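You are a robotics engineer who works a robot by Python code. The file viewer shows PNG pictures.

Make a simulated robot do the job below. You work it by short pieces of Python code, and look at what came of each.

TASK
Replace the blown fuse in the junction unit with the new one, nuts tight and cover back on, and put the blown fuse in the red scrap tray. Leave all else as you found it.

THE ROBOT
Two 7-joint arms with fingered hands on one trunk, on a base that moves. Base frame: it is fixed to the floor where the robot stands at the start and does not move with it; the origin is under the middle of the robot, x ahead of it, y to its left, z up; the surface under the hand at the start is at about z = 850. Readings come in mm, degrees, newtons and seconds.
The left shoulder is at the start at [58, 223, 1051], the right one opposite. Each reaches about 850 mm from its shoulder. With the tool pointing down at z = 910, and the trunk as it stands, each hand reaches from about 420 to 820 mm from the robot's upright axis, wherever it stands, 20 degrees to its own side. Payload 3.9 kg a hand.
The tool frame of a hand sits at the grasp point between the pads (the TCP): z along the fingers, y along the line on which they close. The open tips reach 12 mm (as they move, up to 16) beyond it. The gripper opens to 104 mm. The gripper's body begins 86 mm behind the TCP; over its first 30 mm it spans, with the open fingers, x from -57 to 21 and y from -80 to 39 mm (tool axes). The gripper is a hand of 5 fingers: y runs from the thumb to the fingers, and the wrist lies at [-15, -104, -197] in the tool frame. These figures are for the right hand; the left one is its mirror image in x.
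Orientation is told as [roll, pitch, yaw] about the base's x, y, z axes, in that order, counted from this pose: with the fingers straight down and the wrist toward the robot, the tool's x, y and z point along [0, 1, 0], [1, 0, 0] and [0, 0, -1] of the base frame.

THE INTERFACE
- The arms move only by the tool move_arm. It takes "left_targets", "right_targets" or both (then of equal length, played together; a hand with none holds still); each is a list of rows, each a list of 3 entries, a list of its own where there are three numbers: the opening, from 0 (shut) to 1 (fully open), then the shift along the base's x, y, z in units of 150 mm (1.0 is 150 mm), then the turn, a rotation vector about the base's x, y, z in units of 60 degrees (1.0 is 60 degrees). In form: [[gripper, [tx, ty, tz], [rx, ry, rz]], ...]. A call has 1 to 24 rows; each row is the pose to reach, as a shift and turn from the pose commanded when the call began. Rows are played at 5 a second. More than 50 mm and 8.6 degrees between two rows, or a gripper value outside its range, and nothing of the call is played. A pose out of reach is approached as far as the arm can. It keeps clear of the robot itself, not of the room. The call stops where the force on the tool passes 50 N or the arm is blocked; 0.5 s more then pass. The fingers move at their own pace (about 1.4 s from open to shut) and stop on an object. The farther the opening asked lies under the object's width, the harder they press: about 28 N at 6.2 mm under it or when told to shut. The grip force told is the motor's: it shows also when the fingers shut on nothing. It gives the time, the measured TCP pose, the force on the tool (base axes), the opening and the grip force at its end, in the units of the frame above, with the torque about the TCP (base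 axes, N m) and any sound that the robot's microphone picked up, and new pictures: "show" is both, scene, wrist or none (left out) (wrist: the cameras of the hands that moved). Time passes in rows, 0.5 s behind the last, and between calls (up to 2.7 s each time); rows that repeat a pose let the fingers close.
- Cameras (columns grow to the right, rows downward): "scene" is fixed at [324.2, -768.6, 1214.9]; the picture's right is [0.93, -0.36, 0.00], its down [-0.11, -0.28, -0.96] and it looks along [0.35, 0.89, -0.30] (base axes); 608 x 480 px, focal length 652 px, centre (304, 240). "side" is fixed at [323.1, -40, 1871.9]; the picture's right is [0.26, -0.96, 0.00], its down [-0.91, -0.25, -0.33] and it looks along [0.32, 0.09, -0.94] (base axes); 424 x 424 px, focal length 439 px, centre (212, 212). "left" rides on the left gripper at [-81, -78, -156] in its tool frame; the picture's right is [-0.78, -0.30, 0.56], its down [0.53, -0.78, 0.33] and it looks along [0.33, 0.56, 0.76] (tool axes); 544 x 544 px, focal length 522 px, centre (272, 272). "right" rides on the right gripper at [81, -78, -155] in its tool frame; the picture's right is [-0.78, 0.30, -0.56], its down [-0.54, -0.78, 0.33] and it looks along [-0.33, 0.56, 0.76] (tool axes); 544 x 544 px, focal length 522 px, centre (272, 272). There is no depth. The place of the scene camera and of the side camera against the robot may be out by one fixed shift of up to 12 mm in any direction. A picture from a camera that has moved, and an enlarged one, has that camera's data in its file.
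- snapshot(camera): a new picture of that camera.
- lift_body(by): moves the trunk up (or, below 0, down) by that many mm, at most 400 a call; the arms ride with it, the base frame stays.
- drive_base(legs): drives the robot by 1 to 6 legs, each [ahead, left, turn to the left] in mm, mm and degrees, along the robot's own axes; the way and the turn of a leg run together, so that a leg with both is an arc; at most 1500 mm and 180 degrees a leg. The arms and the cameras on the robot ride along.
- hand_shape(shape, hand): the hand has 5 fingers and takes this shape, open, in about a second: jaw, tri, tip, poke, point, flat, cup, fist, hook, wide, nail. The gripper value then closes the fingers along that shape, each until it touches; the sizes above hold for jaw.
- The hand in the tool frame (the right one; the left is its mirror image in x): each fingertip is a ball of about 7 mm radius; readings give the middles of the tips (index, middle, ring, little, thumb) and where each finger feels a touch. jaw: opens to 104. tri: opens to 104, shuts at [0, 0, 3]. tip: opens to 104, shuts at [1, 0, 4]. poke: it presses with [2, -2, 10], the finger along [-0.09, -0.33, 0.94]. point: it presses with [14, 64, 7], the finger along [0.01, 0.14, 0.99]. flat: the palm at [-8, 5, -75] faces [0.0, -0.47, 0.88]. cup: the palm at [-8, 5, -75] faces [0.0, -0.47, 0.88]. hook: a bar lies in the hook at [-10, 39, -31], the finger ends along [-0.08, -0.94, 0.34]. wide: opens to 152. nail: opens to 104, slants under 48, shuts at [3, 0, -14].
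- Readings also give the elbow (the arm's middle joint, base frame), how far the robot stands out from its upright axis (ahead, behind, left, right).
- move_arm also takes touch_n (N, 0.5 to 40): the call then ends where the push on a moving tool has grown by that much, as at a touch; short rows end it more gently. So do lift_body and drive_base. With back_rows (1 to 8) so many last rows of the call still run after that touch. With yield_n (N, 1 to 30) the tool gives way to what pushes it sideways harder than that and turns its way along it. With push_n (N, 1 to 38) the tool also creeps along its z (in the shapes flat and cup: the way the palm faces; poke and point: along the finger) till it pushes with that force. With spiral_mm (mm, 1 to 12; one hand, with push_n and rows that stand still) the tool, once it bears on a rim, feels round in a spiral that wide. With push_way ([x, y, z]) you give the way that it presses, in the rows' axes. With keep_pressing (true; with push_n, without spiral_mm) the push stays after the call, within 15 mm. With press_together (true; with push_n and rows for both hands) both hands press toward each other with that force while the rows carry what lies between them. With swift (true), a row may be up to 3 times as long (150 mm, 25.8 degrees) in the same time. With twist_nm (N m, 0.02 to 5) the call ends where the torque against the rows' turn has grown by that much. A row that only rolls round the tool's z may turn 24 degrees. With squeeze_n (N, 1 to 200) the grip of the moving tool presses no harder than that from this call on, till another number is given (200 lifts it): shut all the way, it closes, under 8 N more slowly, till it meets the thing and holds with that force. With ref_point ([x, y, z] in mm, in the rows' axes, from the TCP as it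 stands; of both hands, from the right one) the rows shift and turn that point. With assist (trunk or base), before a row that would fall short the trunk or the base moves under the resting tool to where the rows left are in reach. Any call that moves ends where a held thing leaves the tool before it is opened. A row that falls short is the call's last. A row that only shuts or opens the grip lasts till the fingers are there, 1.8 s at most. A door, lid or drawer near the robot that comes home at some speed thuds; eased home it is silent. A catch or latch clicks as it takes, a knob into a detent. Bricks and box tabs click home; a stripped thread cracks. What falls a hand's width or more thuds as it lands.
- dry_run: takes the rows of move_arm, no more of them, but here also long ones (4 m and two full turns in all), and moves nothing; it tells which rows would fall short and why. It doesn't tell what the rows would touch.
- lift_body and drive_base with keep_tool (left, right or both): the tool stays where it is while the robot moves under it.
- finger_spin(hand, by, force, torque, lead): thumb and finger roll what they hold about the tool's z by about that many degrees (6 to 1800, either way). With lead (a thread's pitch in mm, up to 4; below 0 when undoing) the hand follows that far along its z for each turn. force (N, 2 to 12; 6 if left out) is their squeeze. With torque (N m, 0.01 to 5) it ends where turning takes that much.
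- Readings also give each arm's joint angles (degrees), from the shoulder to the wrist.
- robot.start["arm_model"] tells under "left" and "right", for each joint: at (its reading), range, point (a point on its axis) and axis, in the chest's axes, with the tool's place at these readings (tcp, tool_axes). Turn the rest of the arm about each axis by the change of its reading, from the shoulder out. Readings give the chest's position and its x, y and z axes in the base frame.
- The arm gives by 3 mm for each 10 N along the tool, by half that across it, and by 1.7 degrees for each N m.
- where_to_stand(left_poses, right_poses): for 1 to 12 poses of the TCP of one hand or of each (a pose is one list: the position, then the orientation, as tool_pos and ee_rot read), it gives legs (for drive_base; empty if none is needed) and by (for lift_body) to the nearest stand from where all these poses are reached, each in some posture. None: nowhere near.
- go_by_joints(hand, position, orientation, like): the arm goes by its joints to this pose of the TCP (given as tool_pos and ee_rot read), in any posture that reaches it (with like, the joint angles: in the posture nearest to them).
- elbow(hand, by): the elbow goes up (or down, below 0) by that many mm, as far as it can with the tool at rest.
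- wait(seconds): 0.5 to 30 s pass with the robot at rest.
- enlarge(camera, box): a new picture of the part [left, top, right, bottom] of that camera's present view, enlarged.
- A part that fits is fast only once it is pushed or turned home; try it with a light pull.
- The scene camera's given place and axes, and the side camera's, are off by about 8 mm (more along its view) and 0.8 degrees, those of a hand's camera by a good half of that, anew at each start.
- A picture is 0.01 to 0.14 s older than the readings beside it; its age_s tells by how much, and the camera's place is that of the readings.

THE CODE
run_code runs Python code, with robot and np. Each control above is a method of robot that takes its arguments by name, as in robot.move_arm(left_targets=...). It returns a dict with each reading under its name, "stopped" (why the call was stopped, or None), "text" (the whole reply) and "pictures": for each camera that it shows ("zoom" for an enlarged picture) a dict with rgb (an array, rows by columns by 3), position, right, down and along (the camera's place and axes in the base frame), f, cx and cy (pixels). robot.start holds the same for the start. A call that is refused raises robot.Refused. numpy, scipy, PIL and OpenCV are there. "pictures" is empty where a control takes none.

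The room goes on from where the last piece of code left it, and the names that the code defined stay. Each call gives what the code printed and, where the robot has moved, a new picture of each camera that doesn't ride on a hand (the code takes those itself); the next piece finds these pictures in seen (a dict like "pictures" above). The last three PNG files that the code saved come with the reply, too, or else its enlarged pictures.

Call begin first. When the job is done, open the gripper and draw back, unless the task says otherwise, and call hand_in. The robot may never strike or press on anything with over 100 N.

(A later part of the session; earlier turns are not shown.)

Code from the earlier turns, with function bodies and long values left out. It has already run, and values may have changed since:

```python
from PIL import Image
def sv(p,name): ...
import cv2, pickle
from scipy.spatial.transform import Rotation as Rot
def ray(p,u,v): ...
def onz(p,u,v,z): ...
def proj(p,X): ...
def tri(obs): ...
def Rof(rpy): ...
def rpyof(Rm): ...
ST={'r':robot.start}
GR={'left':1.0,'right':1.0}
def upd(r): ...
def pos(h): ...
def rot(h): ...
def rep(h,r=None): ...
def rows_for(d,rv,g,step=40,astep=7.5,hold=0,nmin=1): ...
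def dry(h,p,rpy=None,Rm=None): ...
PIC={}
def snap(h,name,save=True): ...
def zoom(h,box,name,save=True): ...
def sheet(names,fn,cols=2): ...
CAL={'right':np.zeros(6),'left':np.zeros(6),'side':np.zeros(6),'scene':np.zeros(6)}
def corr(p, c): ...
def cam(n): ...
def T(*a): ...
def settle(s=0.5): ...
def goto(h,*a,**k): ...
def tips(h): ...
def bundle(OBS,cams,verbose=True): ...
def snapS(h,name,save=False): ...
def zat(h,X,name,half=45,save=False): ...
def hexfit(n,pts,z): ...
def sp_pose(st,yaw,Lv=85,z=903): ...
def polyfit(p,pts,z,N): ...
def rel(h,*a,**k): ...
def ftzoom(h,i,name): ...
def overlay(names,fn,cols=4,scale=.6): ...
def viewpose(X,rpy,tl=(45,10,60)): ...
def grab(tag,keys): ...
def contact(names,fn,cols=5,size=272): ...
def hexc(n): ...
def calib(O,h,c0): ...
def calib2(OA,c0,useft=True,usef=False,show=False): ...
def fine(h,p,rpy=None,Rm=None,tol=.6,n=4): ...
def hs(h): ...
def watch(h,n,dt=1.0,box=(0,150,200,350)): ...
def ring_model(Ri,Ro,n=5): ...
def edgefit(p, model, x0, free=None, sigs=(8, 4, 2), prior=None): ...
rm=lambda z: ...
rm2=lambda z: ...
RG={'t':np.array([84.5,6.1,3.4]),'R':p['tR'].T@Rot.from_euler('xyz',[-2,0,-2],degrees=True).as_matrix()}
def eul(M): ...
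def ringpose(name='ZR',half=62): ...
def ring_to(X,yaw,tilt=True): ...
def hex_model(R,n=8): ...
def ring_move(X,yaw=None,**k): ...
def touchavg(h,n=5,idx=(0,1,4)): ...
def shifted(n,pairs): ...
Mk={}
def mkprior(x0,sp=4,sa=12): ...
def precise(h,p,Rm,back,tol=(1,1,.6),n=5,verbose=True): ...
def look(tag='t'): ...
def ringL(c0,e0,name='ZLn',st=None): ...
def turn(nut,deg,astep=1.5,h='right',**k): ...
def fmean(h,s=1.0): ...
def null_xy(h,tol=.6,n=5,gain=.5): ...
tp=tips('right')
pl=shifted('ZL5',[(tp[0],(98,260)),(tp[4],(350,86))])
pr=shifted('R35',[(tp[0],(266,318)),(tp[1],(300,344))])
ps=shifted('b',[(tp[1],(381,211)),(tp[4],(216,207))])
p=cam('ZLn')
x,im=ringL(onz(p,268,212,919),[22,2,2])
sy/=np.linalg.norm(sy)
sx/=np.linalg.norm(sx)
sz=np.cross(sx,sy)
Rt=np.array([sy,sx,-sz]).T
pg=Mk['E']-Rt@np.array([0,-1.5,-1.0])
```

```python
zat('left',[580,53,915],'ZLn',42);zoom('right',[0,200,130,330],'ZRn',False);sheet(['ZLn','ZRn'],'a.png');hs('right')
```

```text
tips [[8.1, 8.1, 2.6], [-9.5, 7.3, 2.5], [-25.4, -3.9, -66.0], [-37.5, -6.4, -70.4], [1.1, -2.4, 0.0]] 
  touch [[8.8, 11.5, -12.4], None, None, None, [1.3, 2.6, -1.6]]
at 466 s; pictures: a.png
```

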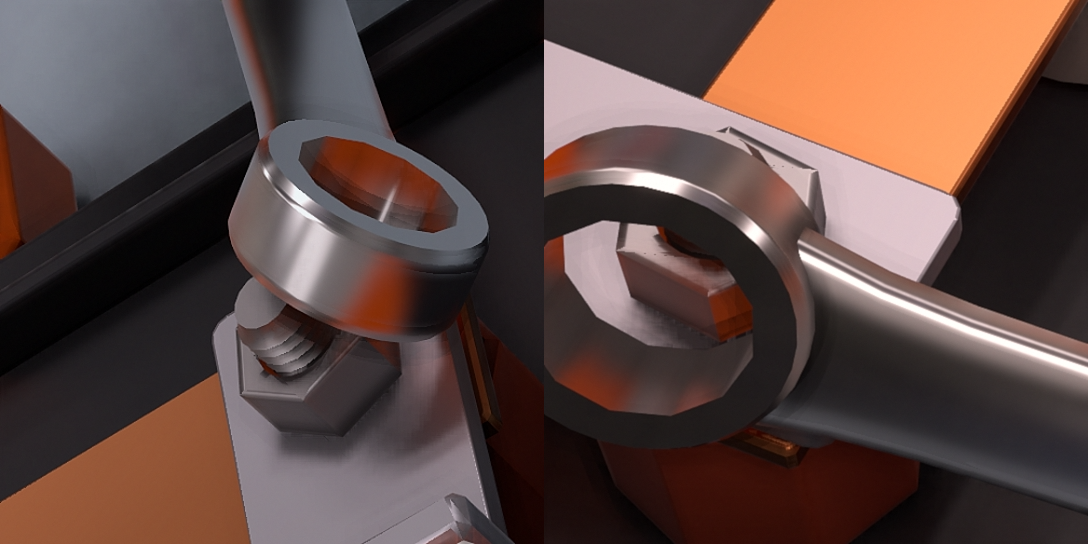

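```python
rc=T(('ZLn',378,185),('ZRn',100,300))
sy=rc-(pos('right')+rot('right')@np.array([0,6,-8]));sy/=np.linalg.norm(sy)
best=None
for roll in (-35,-50,-65):
    sx0=np.cross(sy,[0,0,1]);sx0/=np.linalg.norm(sx0);M0=Rot.from_rotvec(sy*np.radians(roll)).as_matrix()@np.array([sx0,sy,np.cross(sx0,sy)]).T
    x0=[*rc,*eul(M0)];x,sc,im=edgefit(cam('ZLn'),rm2,x0,sigs=(8,4,2),prior=mkprior(x0));print(np.round(x,1),sc)
    if best is None or sc>best[1]:best=(x,sc,im)
x,sc,im=best;Image.fromarray(im).save('a.png')
M=Rot.from_euler('xyz',x[3:6],degrees=True).as_matrix()
RG['t']=(rc-pos('right'))@rot('right');RG['R']=rot('right').T@M
print(RG['t'],np.round(RG['R'],2).tolist())
rel('right',[0,0,20],step=5,hold=1,touch_n=3);hs('right');snap('right','R36')
Rt=Rot.from_euler('z',3.6,degrees=True).as_matrix()@RG['R'].T;print(rpyof(Rt))
dry('right',np.array([560,-156,885])-Rt@RG['t'],Rm=Rt)
```

```text
[569.6  49.3 915.1] [[-7.9, 1.7], [-4.7, 9.5]]
[571.6  47.  914.   19.7 -44.5   2.8] 2.23604192115752
[568.1  51.9 916.7  20.3 -56.8  -7.8] 3.49070190279134
[568.1  51.8 916.6  27.9 -54.8 -17. ] 3.4782763798040657
[86.4 -9.2  0.7] [[0.22, 0.98, 0.02], [0.54, -0.11, -0.84], [-0.81, 0.19, -0.55]]
right t 467.6 pos [584.3, -31.0, 903.3] rot [22.2, -0.1, 3.2] F [0.8, -0.3, -0.6] M [-0.01, -0.01, 0.0] w 6.4 g 9.0 stop None
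  tips [[8.1, 8.1, 2.6], [-9.5, 7.3, 2.5], [-25.4, -3.9, -66.0], [-37.5, -6.4, -70.4], [0.9, -1.0, -0.3]] 
  touch [None, None, None, None, [0.7, 3.0, -2.1]]
[ 1.8 56.7 -7.6]
every row is in reach
right fingertips at the last pose, as now bent (base frame): [[556.0, -234.0, 869.0], [552.0, -252.0, 869.0], [600.0, -276.0, 916.0], [600.0, -288.0, 919.0], [551.0, -241.0, 877.0]]
at 468 s; pictures: scene, side, a.png, R36.png
```

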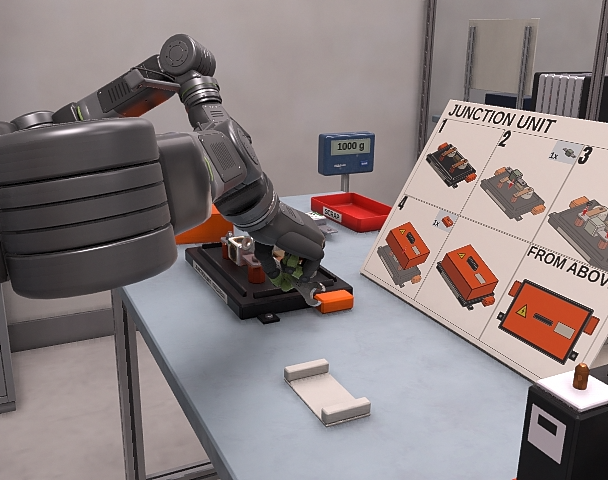

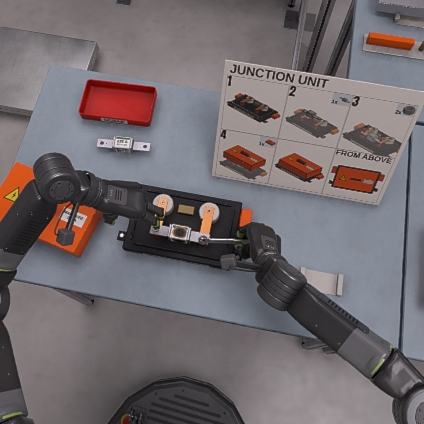

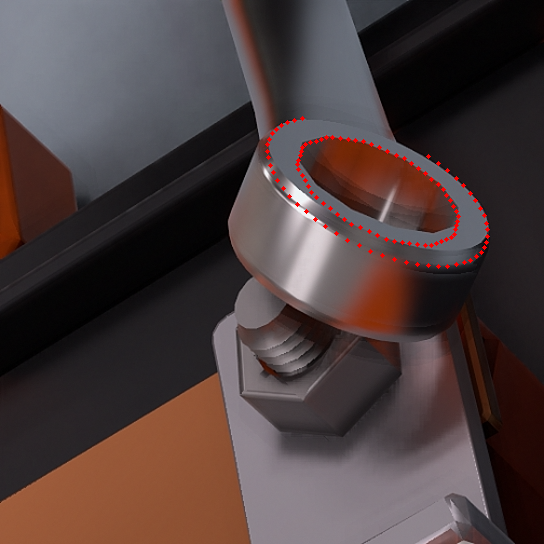

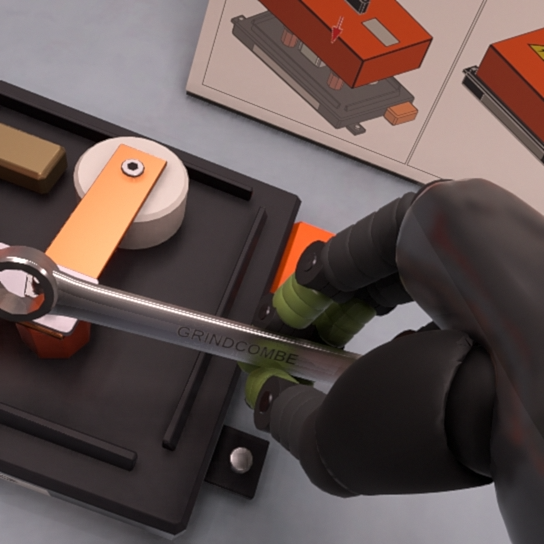

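```python
Rt=Rof([0,35,-6])
goto('right',[583,-90,903],[5,20,0],step=12,astep=4);hs('right')
pt=np.array([560,-156,895])-Rt@RG['t'];print(pt)
goto('right',pt,Rm=Rt,step=15,astep=4,hold=1);hs('right')
snap('right','R36');zoom('scene',[265,305,405,425],'b')
```

```text
right t 470.0 pos [582.2, -88.6, 903.0] rot [5.1, 20.1, 0.2] F [-0.1, -0.1, -0.7] M [0.0, 0.02, 0.01] w 6.4 g 9.6 stop None
  tips [[8.2, 8.0, 2.9], [-9.5, 7.3, 2.5], [-25.4, -3.9, -66.0], [-37.5, -6.4, -70.4], [0.9, -1.0, -0.3]] 
  touch [[8.7, 11.5, -12.9], None, None, None, [0.5, 2.2, -1.2]]
[ 558.9 -242.8  890.3]
right t 473.2 pos [558.7, -244.7, 891.9] rot [0.3, 35.3, -5.9] F [0.0, 0.2, -0.9] M [0.0, 0.05, -0.02] w 4.4 g 8.8 stop None
  tips [[7.9, 8.7, 1.9], [-8.5, 6.2, 2.4], [-25.4, -3.9, -66.0], [-37.5, -6.4, -70.4], [1.1, -1.4, 1.0]] 
  touch [[7.6, 12.0, -12.7], None, None, None, None]
at 473 s; pictures: scene, side, R36.png, b.png
```

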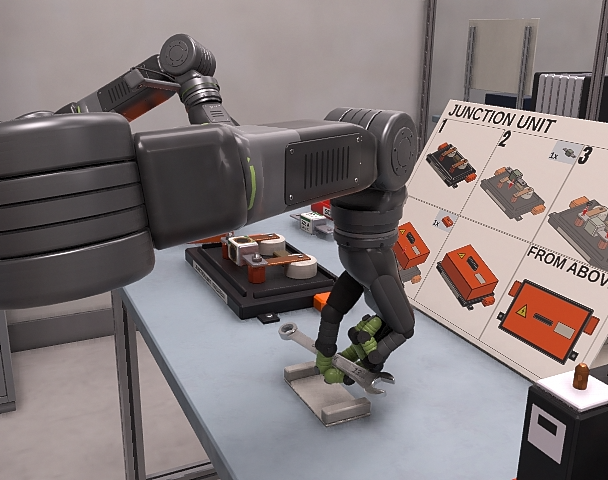

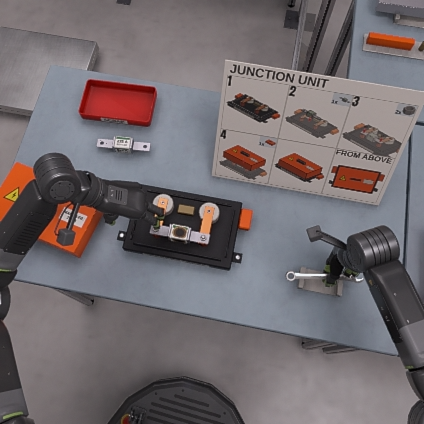

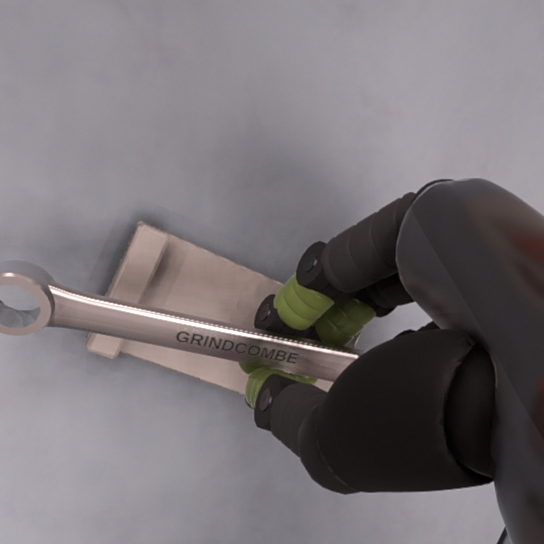

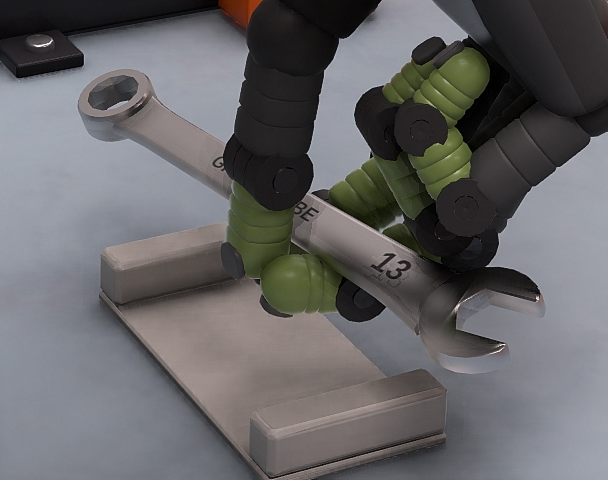

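```python
CAL['scene']=np.zeros(6);p=PIC['b'];p['h']='scene'
sh=np.array([6.0,-7.6,-13.8]);CAL['scene'][:3]=np.array([p['right'],p['down'],p['along']])@sh
rc=T(('b',117,92),('R36',12,303));mE=T(('b',309,214),('R36',292,359))
d=rc-mE;yaw=np.degrees(np.arctan2(d[1],d[0]))-90;pit=np.degrees(np.arcsin(d[2]/np.linalg.norm(d)));print(yaw,pit)
PIC['Z7']['h']='scene';print('orig',onz(cam('Z7'),134,57,873))
tgt=np.array([560,-156.2])+87*np.array([np.sin(np.radians(3.6)),-np.cos(np.radians(3.6))])
rel('right',[tgt[0]-mE[0],tgt[1]+4-mE[1],-8],[-pit,0,3.6-yaw],ref_point=list(mE-pos('right')),step=4,astep=3,hold=1,touch_n=3)
snap('right','R36');zoom('scene',[265,305,405,425],'b');print(tips('right'))
```

```text
[ 551.  -159.1  897.5] [[0.7, 0.4], [-0.6, 0.4]]
[ 571.  -244.1  897.9] [[1.2, 0.2], [-0.7, 0.6]]
13.236829662700117 -0.2721403147188368
orig [ 558.4 -158.3  873. ]
right t 474.4 pos [553.8, -237.3, 883.2] rot [0.5, 35.1, -15.5] F [-0.4, -0.3, -1.3] M [-0.01, 0.06, 0.02] w 4.4 g 8.7 stop None
[[ 561.8 -231.3  876.7]
 [ 555.1 -246.4  877.6]
 [ 580.2 -271.6  939.3]
 [ 577.4 -283.4  944.2]
 [ 552.4 -235.8  883.2]]
at 474 s; pictures: scene, side, R36.png, b.png
```

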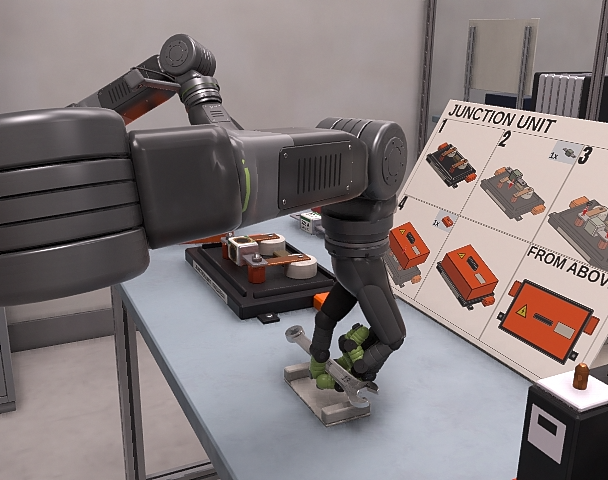

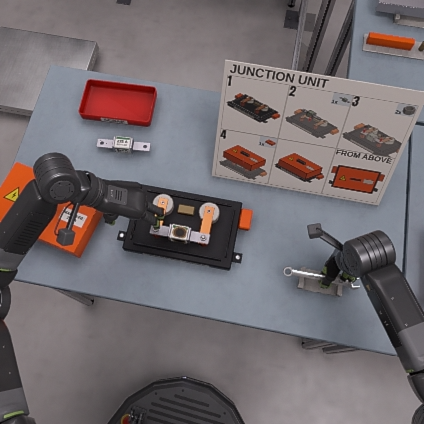

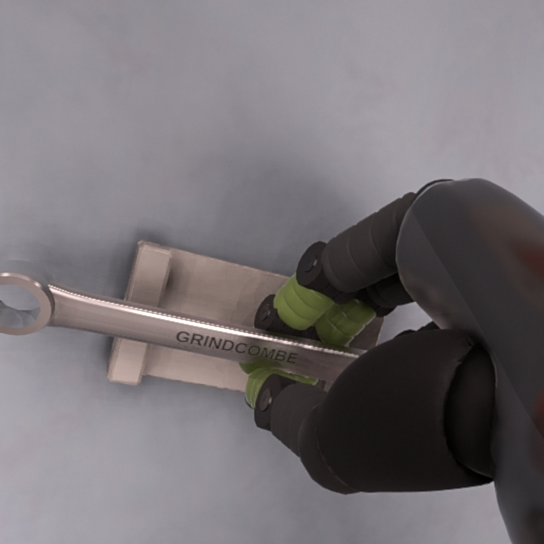

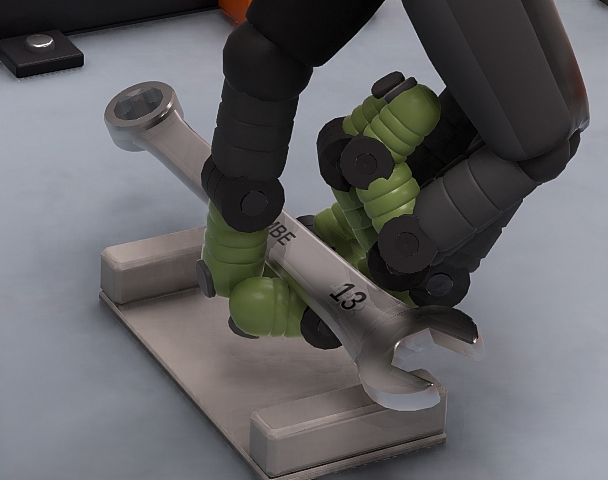

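```python
r=rel('right',[0,0,-17],step=1.5,touch_n=2.0,hold=1);hs('right');print(tips('right'))
zoom('scene',[265,315,405,435],'b');snap('right','R36')
```

```text
right t 477.4 pos [553.6, -237.7, 868.4] rot [0.4, 35.0, -15.4] F [-0.9, 0.8, 0.2] M [-0.05, -0.04, 0.03] w 4.3 g 9.4 stop stopped in row 12 (right hand): the force on the tool changed by as much as was asked; the commanded pose now lies on the row's line, as far along as the tool got
  tips [[8.1, 6.7, 2.1], [-9.1, 4.6, 1.9], [-25.4, -3.9, -66.0], [-37.5, -6.4, -70.4], [1.1, -1.4, 1.0]] 
  touch [[8.6, 10.7, -12.6], [-9.7, 25.3, 0.5], None, None, None]
[[ 559.9 -231.   862.9]
 [ 553.7 -247.2  864.2]
 [ 580.1 -271.8  924.6]
 [ 577.2 -283.6  929.5]
 [ 552.2 -236.2  868.4]]
at 477 s; pictures: scene, side, b.png, R36.png
```

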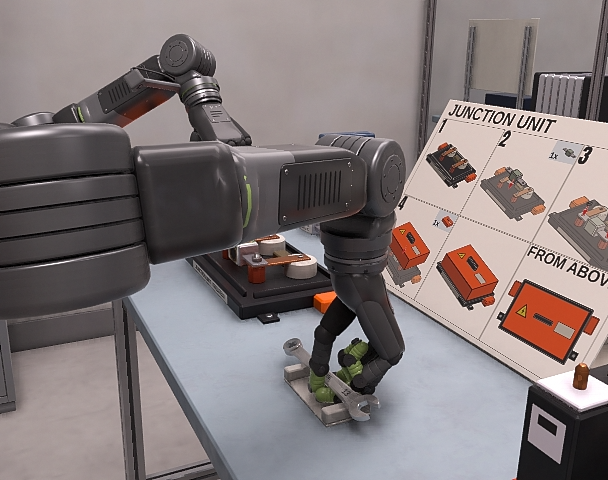

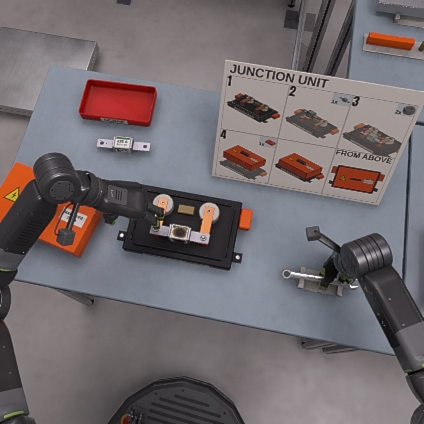

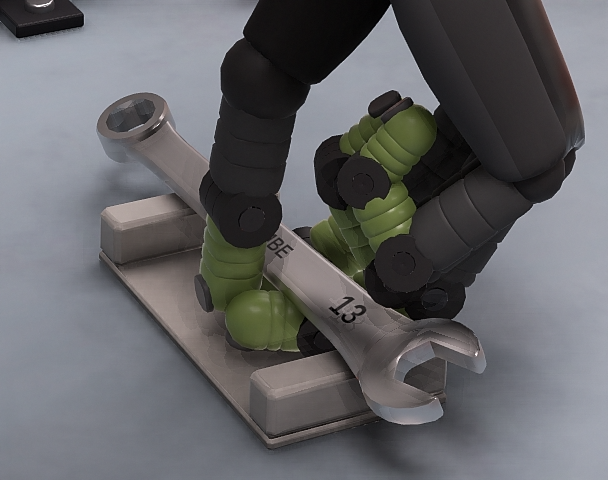

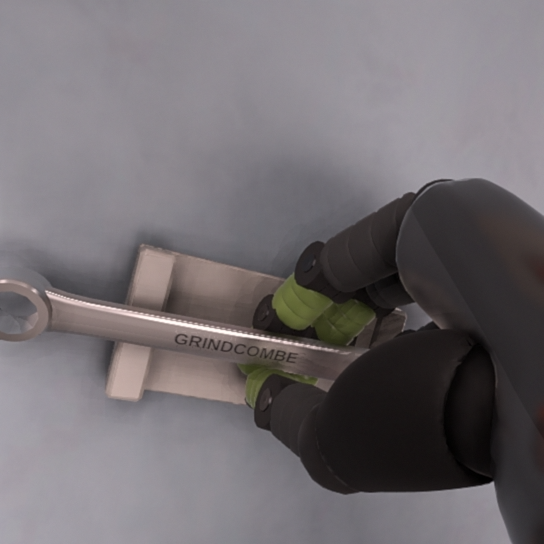

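```python
sh_=pos('right')+rot('right')@np.array([0,6,-8])
axs=np.array([-np.sin(np.radians(3.6)),np.cos(np.radians(3.6)),0])
rel('right',[0,0,0],-18*axs,ref_point=list(sh_-pos('right')),astep=3,touch_n=3,hold=1);hs('right')
print(tips('right'))
zoom('scene',[265,315,405,435],'a')
for g in (0.07,0.12,0.18,0.25,0.33):
    rel('right',[0,0,0.6 if g>.15 else 0],g=g,hold=1,quiet=True);print(g,ST['r']['right_wrist_force'],ST['r'].get('right_touch'))
zoom('scene',[265,315,405,435],'b');snap('right','R36')
```

```text
right t 479.2 pos [554.7, -236.5, 866.3] rot [6.6, 18.1, -12.5] F [-0.1, 0.3, -1.1] M [0.0, 0.0, 0.0] w 4.3 g 8.7 stop None
  tips [[8.1, 6.7, 2.1], [-8.4, 6.1, 2.2], [-25.4, -3.9, -66.0], [-37.5, -6.4, -70.4], [1.1, -1.4, 1.0]] 
  touch [[9.2, 10.2, -12.8], None, None, None, None]
[[ 562.4 -229.7  863.1]
 [ 557.7 -245.4  861.4]
 [ 563.  -271.9  927.1]
 [ 558.9 -283.9  930.7]
 [ 553.4 -235.   865.9]]
0.07 [0.9, 0.6, -0.9] [[7.6, 7.3, -5.1], None, None, None, None]
0.12 [0.0, 1.2, 0.1] [[5.7, 13.1, 3.0], [-10.3, 11.9, -1.1], None, None, None]
0.18 [-1.6, -0.7, 7.1] [[4.4, 20.9, 10.9], [-12.2, 14.6, 9.2], None, None, None]
0.25 [2.3, 0.0, 5.3] [[5.0, 21.4, 10.2], [-11.9, 16.8, 9.5], None, None, None]
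0.33 [-2.2, 1.1, 6.8] [[2.9, 25.4, 11.7], [-13.8, 21.7, 10.0], None, None, None]
at 486 s; pictures: scene, side, a.png, b.png, R36.png
```

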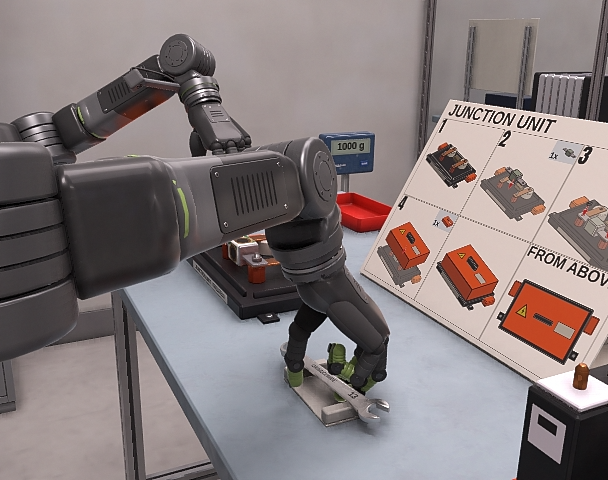

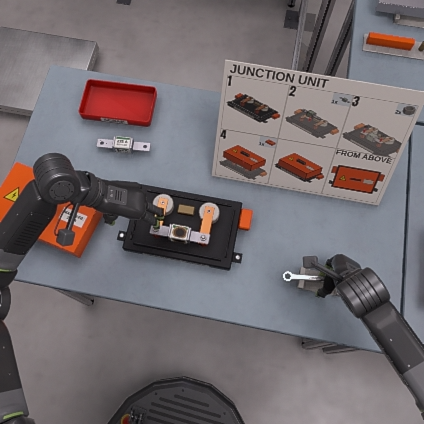

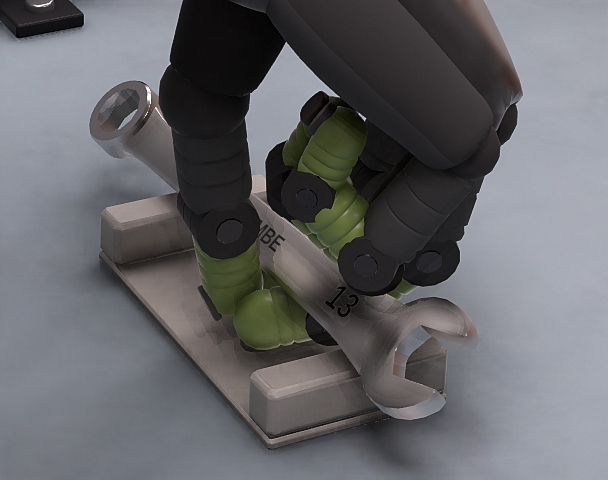

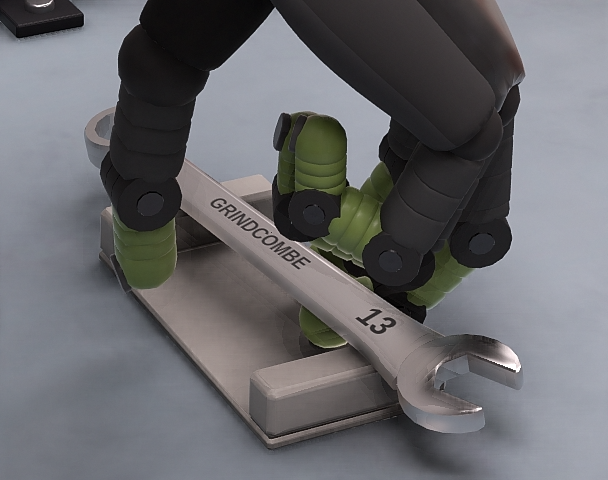

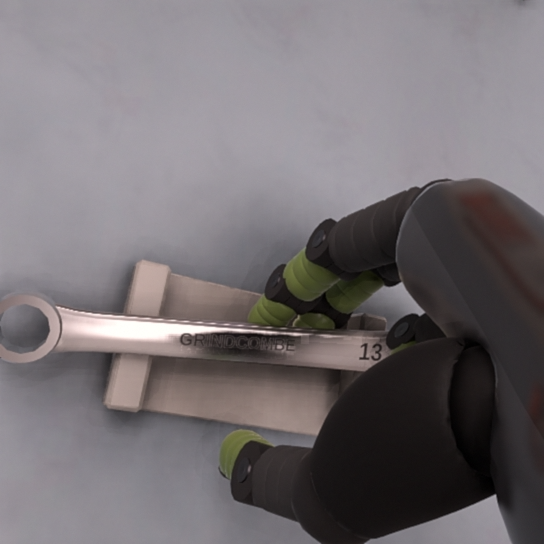

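```python
rel('right',[9,0,3],step=2,hold=1);hs('right')
rel('right',[0,0,40],step=6,touch_n=3)
goto('right',[560,-235,930],[0,0,8])
snapS('right','R37',True);zoom('scene',[265,315,405,435],'b')
```

```text
right t 487.2 pos [564.9, -236.4, 873.4] rot [6.7, 17.9, -12.6] F [-1.4, 0.3, 4.3] M [-0.08, -0.05, -0.03] w 33.1 g 0.0 stop None
  tips [[8.9, 24.1, 3.5], [-8.0, 24.1, 3.8], [-25.5, -7.4, -54.3], [-36.6, -7.7, -62.6], [-0.2, -25.9, 3.2]] 
  touch [None, [-12.8, 22.8, 11.9], None, None, None]
right t 489.3 pos [564.0, -237.3, 909.4] rot [6.6, 18.0, -12.6] F [0.0, -0.2, -0.3] M [-0.01, 0.01, 0.0] w 33.6 g 0.1 stop None
right t 491.1 pos [559.7, -234.4, 930.6] rot [-0.2, 0.2, 8.1] F [-0.8, 0.3, -0.4] M [0.04, 0.02, 0.01] w 33.6 g 0.2 stop None
at 492 s; pictures: scene, side, R37.png, b.png
```

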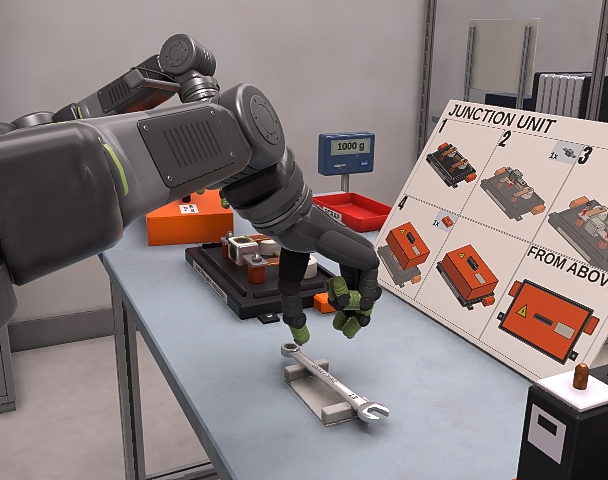

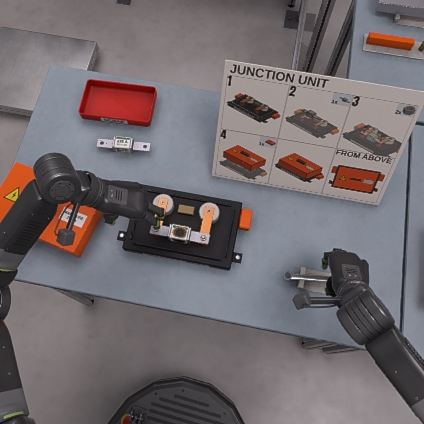

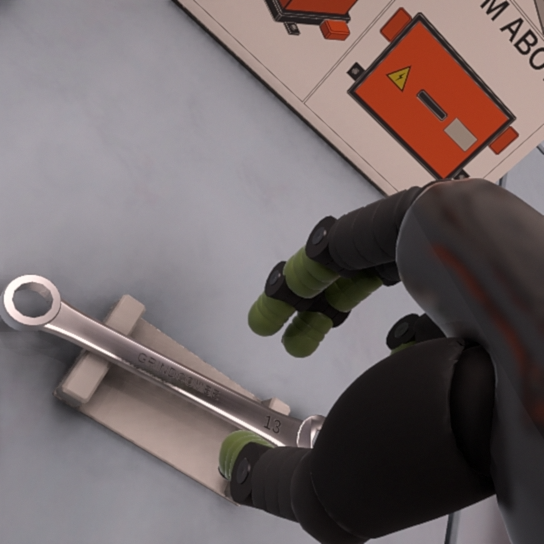

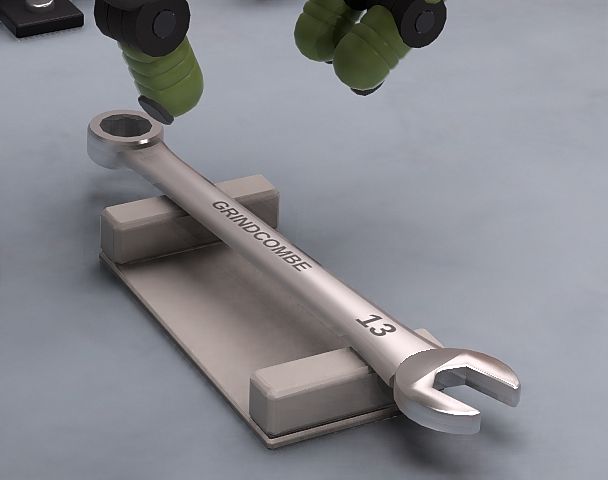

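```python
goto('right',[590,-110,940],[0,0,10])
r=upd(robot.hand_shape(shape='nail',hand='right'));GR['right']=1.0
ims=[]
for w in (48,32,24,18,13,8,0):
    rel('right',g=w/104,hold=2,quiet=True,squeeze_n=5);settle();r=ST['r'];print(w,r['right_grip_width'],r['right_fingertips'])
    if w in(32,24,13,0):
        z=zat('scene',pos('right')+[0,0,15],'t',half=45);ims.append(z['rgb'][:,64:544])
Image.fromarray(np.hstack(ims)).save('a.png');snap('right','R38')
```

```text
right t 493.9 pos [590.8, -110.7, 941.7] rot [0.1, -0.2, 10.2] F [-0.1, 0.6, -0.1] M [0.03, -0.04, 0.0] w 33.6 g 0.0 stop None
48 48.6 [[1.3, 30.9, -14.1], [-8.8, -2.8, -46.9], [-25.5, -7.4, -54.3], [-38.0, -8.3, -61.6], [0.5, -32.5, -14.1]]
32 32.3 [[1.7, 23.0, -14.0], [-8.8, -2.8, -46.9], [-25.5, -7.4, -54.3], [-36.5, -7.2, -62.1], [2.1, -24.3, -14.7]]
24 24.1 [[1.6, 18.6, -14.3], [-9.2, -3.9, -46.5], [-25.5, -7.4, -54.3], [-36.5, -7.2, -62.1], [1.5, -19.2, -14.9]]
18 18.1 [[3.5, 17.2, -14.1], [-9.2, -3.9, -46.5], [-25.5, -7.4, -54.3], [-36.5, -7.2, -62.1], [3.6, -16.3, -14.2]]
13 13.3 [[3.6, 13.4, -12.3], [-8.8, -4.5, -48.4], [-25.5, -7.4, -54.3], [-36.5, -7.2, -62.1], [3.0, -15.3, -14.8]]
8 8.7 [[2.9, 12.0, -14.6], [-9.2, -4.0, -47.3], [-25.5, -7.4, -54.3], [-36.7, -7.7, -60.9], [2.6, -11.6, -14.1]]
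0 0.2 [[4.0, 5.0, -14.0], [-9.3, -2.9, -55.4], [-25.0, -6.1, -63.1], [-37.1, -7.7, -68.2], [3.8, -6.6, -14.9]]
at 508 s; pictures: scene, side, a.png, R38.png
```

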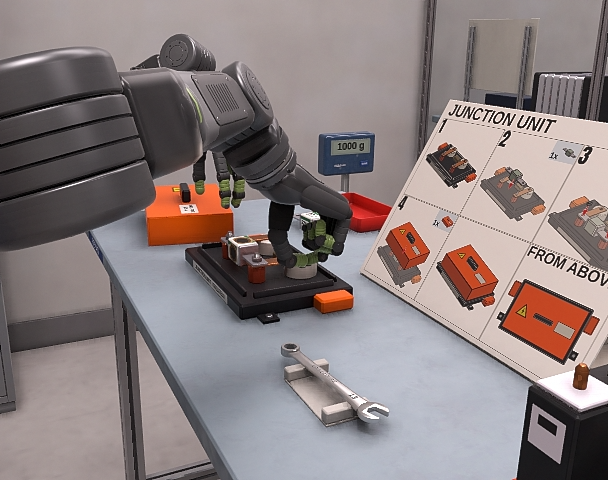

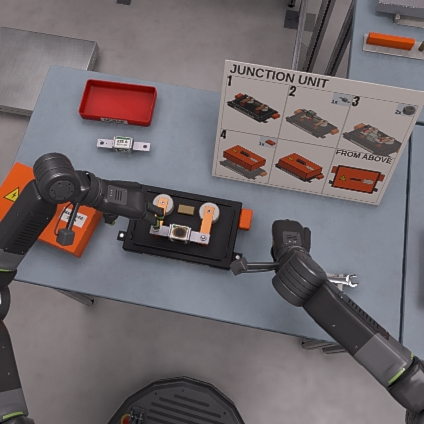

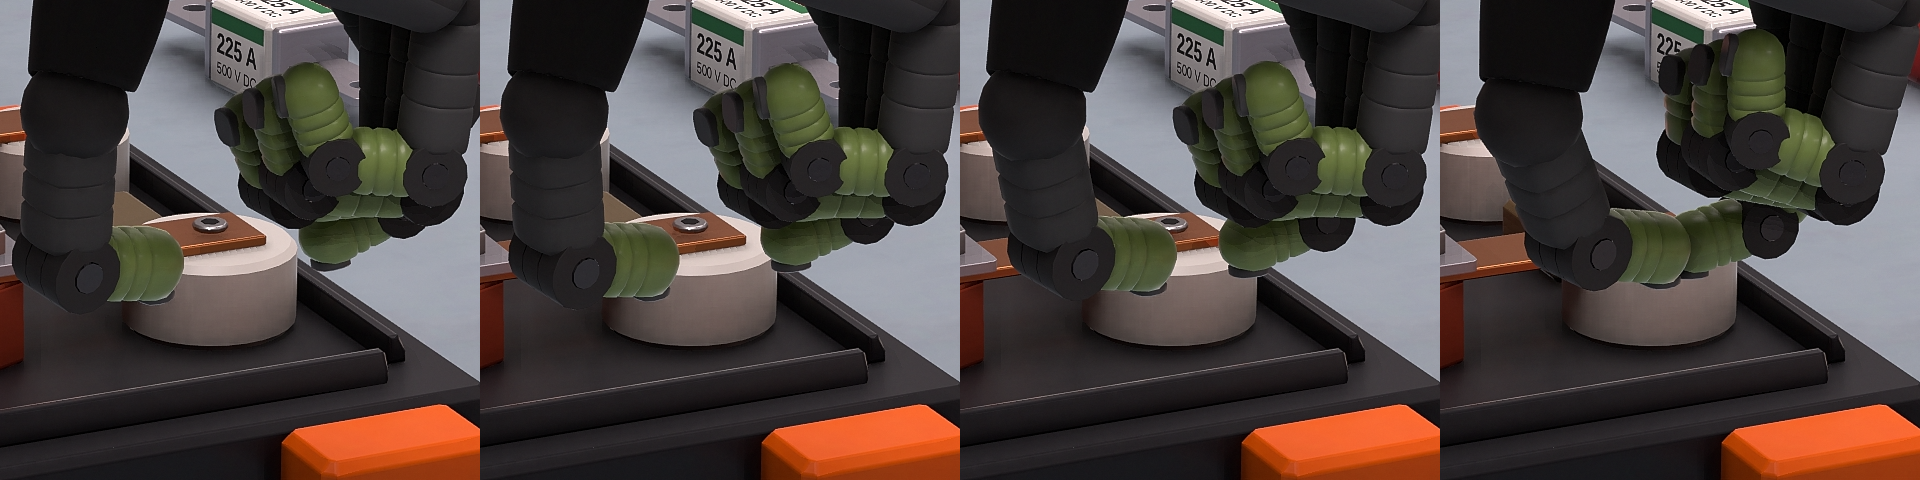

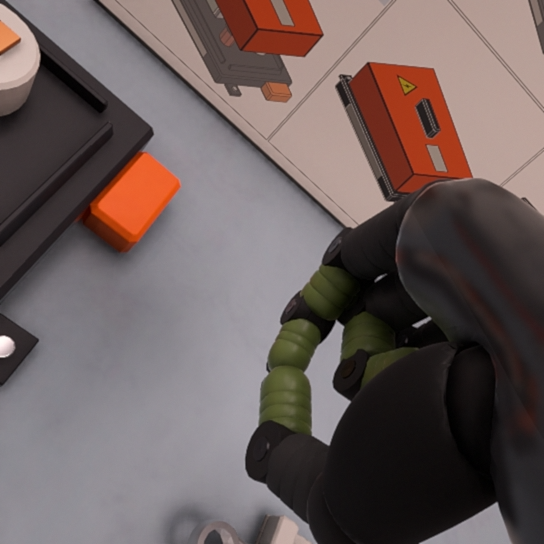

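```python
NP=np.array([3.5,-0.5,-14.3])
stR=np.array([582.0,53.0]);stL=np.array([573.6,164.6])
Rt=Rof([0,0,4.3])
def pinch_at(X,Rt,h='right'):
    return np.array(X)-Rt@(NP*[1 if h=='right' else -1,1,1])
goto('right',pinch_at([*stR,955],Rt),Rm=Rt,step=25)
goto('right',pinch_at([*stR,930],Rt),Rm=Rt,step=8,hold=1)
r=rel('right',[0,0,-14],step=1,touch_n=2,hold=1);hs('right');print(fmean('right'),pos('right'),tips('right')[[0,4]])
snap('right','R38',False);zat('left',[582,53,912],'ZLn',60);sheet(['R38','ZLn'],'a.png');zat('scene',[582,53,912],'b',45,True)
```

```text
right t 510.8 pos [582.9, 51.2, 939.1] rot [-0.2, 0.1, 4.0] F [0.0, 0.3, -0.8] M [0.0, 0.02, -0.01] w 0.2 g 5.3 stop None
right t 512.3 pos [581.5, 49.0, 916.4] rot [0.1, -0.2, 4.1] F [-1.2, 0.0, -0.6] M [-0.01, 0.01, 0.02] w 0.2 g 4.9 stop None
right t 515.4 pos [582.4, 49.8, 906.7] rot [0.1, -0.2, 4.1] F [0.6, 0.3, 0.4] M [-0.02, -0.01, 0.01] w 0.2 g 5.2 stop stopped in row 13 (right hand): the force on the tool changed by as much as was asked; the commanded pose now lies on the row's line, as far along as the tool got
  tips [[4.0, 5.0, -14.0], [-9.2, -2.0, -57.3], [-25.4, -4.9, -64.5], [-37.1, -5.9, -69.1], [2.7, -6.3, -15.1]] 
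  touch None
[ 0.6 -0.1  1.1] [582.3  49.9 906.7] [[587.   54.2 920.7]
 [575.8  52.1 921.8]]
at 516 s; pictures: scene, side, a.png, b.png
```

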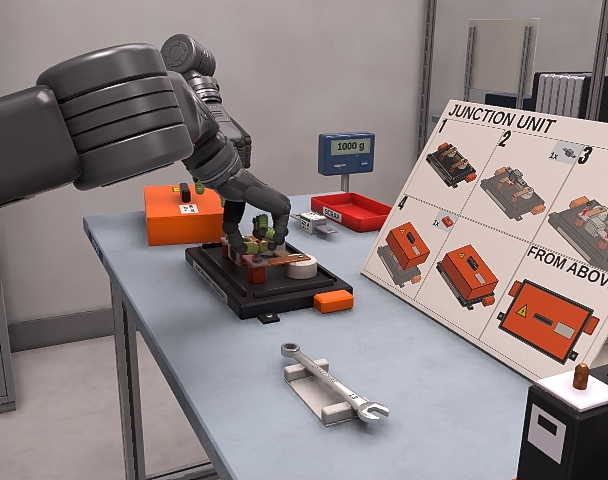

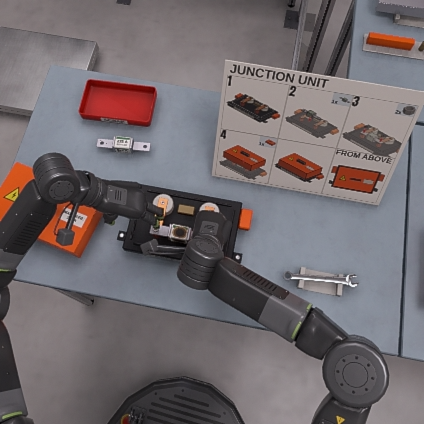

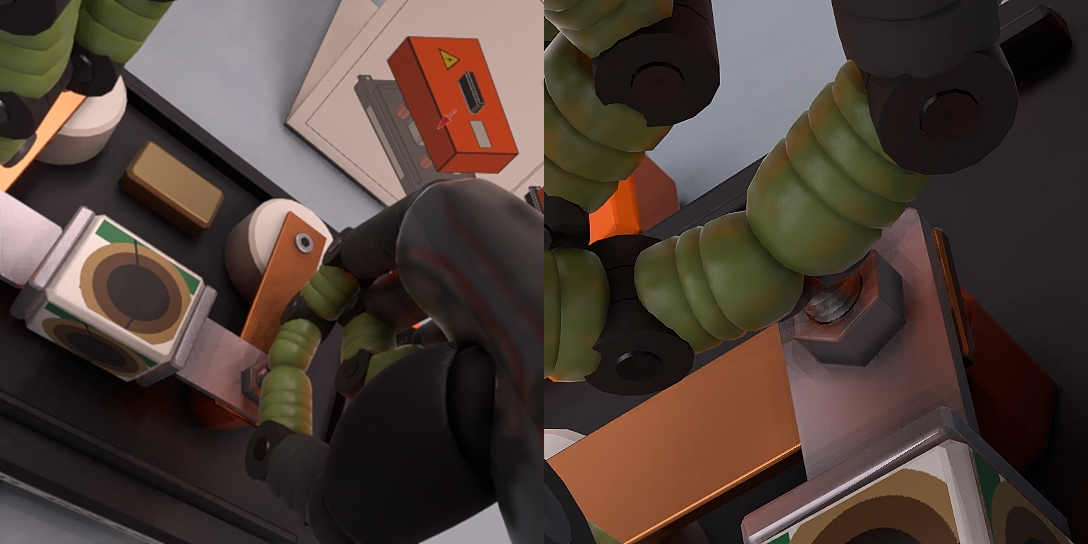

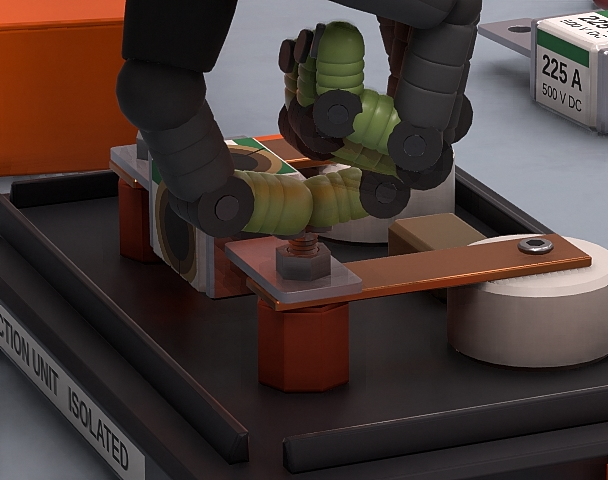

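```python
rel('right',[0,0,3],quiet=True)
rel('right',g=25/104,hold=1,quiet=True,squeeze_n=200)
pt=pinch_at([*stR,909.7],Rt)
goto('right',pt,Rm=Rt,step=2,touch_n=2.5,hold=1)
precise('right',pt,Rt,[0,0,6],tol=(.8,.8,.5),n=4);hs('right');print(tips('right')[[0,4]])
def nutlook(X,h2='left'):
    a=zat(h2,X,'ZLn',50)['rgb'];b=zat('scene',X,'ZSn',35)['rgb'];c=zat('right' if h2=='left' else 'left',X,'ZRn',60)['rgb']
    return np.vstack([cv2.resize(a,(400,400),interpolation=cv2.INTER_AREA),cv2.resize(b[:,64:544],(400,400),interpolation=cv2.INTER_AREA),cv2.resize(c,(400,400),interpolation=cv2.INTER_AREA)])
ims=[nutlook([*stR,908])]
r=upd(robot.finger_spin(hand='right',by=-90,force=5));print(r['text'][:900])
ims.append(nutlook([*stR,908]));Image.fromarray(np.hstack(ims)).save('a.png')
```

```text
right t 520.4 pos [584.3, 49.3, 896.5] rot [0.3, -0.1, 4.6] F [-1.0, 0.6, 0.9] M [-0.01, 0.0, 0.0] w 24.7 g 0.1 stop None
  err(tool) [ 0.4 -1.4  1. ] rv [-0.3  0.1 -0.3]
  err(tool) [-0.5 -0.1  0.3] rv [ 0.3 -0.1  0.1]
  tips [[1.7, 19.9, -13.5], [-9.1, -3.7, -47.1], [-25.1, -7.0, -54.5], [-36.4, -8.4, -61.5], [3.1, -19.5, -14.5]] 
  touch None
[[602.5  53.3 909.2]
 [563.1  51.8 910.2]]
t: 534.2
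left_tool_pos: [559.1, 201.9, 966.3]
left_ee_rot: [-0.1, 0.0, -75.2]
left_wrist_force: [0.3, 0.5, -0.8]
left_mean force: [0.01, -0.01, -0.01]
left_moment: [0.03, 0.01, 0.03]
left_grip_width: 83.4
left_grasp_force: 0.1
left_shape: tri
left_fingertips: [[-8.9, 49.5, 3.7], [9.2, 47.8, 4.1], [24.4, -7.3, -55.6], [36.0, -8.0, -60.6], [0.2, -49.9, 3.6]]
left_joint angles: [89.3, 41.8, -51.0, 80.4, 99.7, -90.8, -36.3]
left_elbow: [309.1, 431.2, 1019.0]
right_tool_pos: [582.8, 50.0, 895.7]
right_ee_rot: [-0.3, 0.1, 4.2]
right_wrist_force: [0.2, 0.2, 0.7]
right_mean force: [-0.26, -0.35, 1.29]
right_moment: [0.0, -0.02, -0.02]
right_grip_width: 17.1
right_grasp_force: 0.0
right_shape: nail
right_fingertips: [[4.4, 14.8, -13.7], [-8.0, -3.0, -49.4], [-25.0, -5.4, -57.0], [-36.2, -7.0, -64.3], [2.9, -15.5, -16.2]]
right_joint angles: [116.0, 8.7, -104.3, 85.3, -109.4, 69.7, -101.2]
right_e
at 534 s; pictures: scene, side, a.png
```

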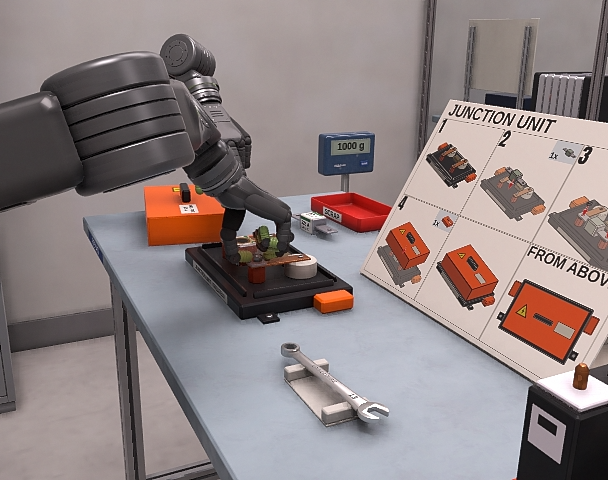

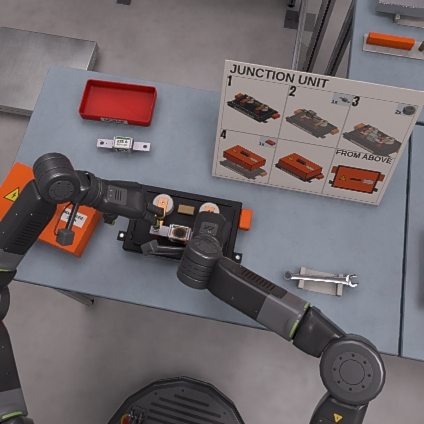

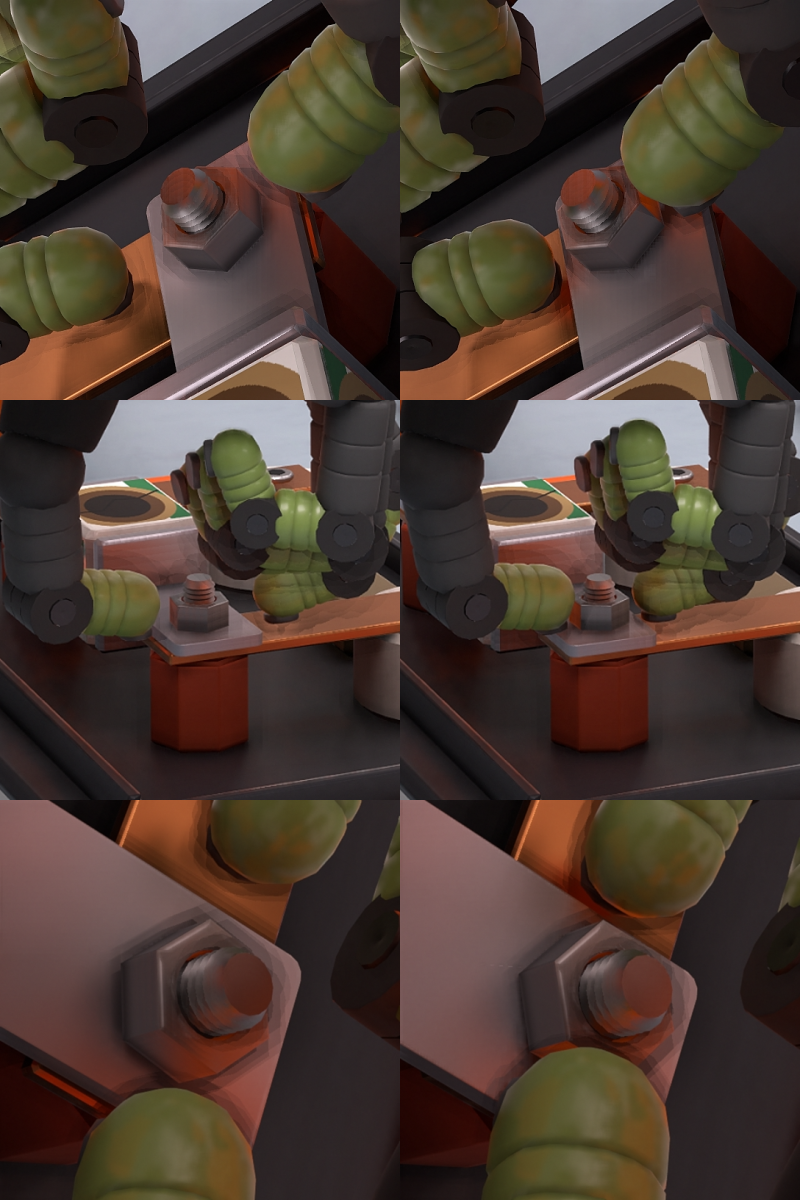

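```python
def spinrep(r):
    print([ln for ln in r['text'].split('\n') if not any(ln.startswith(k) for k in('left_','right_','trunk','robot x','stands','chest','left j','right j'))],r['stopped']);
spinrep(r);print([k for k in r if not k.startswith(('left_','right_'))])
stR=np.array([580.7,52.6])
pt=pinch_at([*stR,910.2],Rt)
precise('right',pt,Rt,[0,0,5],tol=(.8,.7,.5),n=4)
r=upd(robot.finger_spin(hand='right',by=-720,force=5,lead=-1.25));spinrep(r);rep('right');hs('right')
Image.fromarray(nutlook([*stR,908]).reshape(3,400,400,3).transpose(1,0,2,3).reshape(400,1200,3)).save('a.png')
```

```text
['t: 534.2', 'fingers rolled: -90.0', 'strokes: 4'] None
['stopped', 'text', 't', 'trunk travel left (down, up)', 'robot x, y, heading', 'stands out', 'chest position', 'chest axes', 'fingers rolled', 'strokes', 'pictures']
  err(tool) [-0.7 -1.5  0. ] rv [ 0.3 -0.1  0.1]
  err(tool) [ 0.2 -0.4 -0.9] rv [-0.1  0.1  0.2]
  err(tool) [-0.3  0.  -0. ] rv [ 0.  -0.1 -0.4]
['t: 560.2', 'fingers rolled: -150.0', 'strokes: 3', 'stopped: the grip shut on nothing'] the grip shut on nothing
right t 560.2 pos [583.0, 54.1, 904.4] rot [-0.1, 0.0, 34.8] F [1.0, 0.5, 1.2] M [0.0, 0.0, 0.01] w 1.2 g 5.3 stop the grip shut on nothing
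  tips [[3.7, 4.4, -15.4], [-8.3, -2.3, -56.6], [-25.1, -5.2, -64.1], [-36.5, -5.7, -69.4], [3.5, -8.2, -17.0]] 
  touch None
at 560 s; pictures: scene, side, a.png
```

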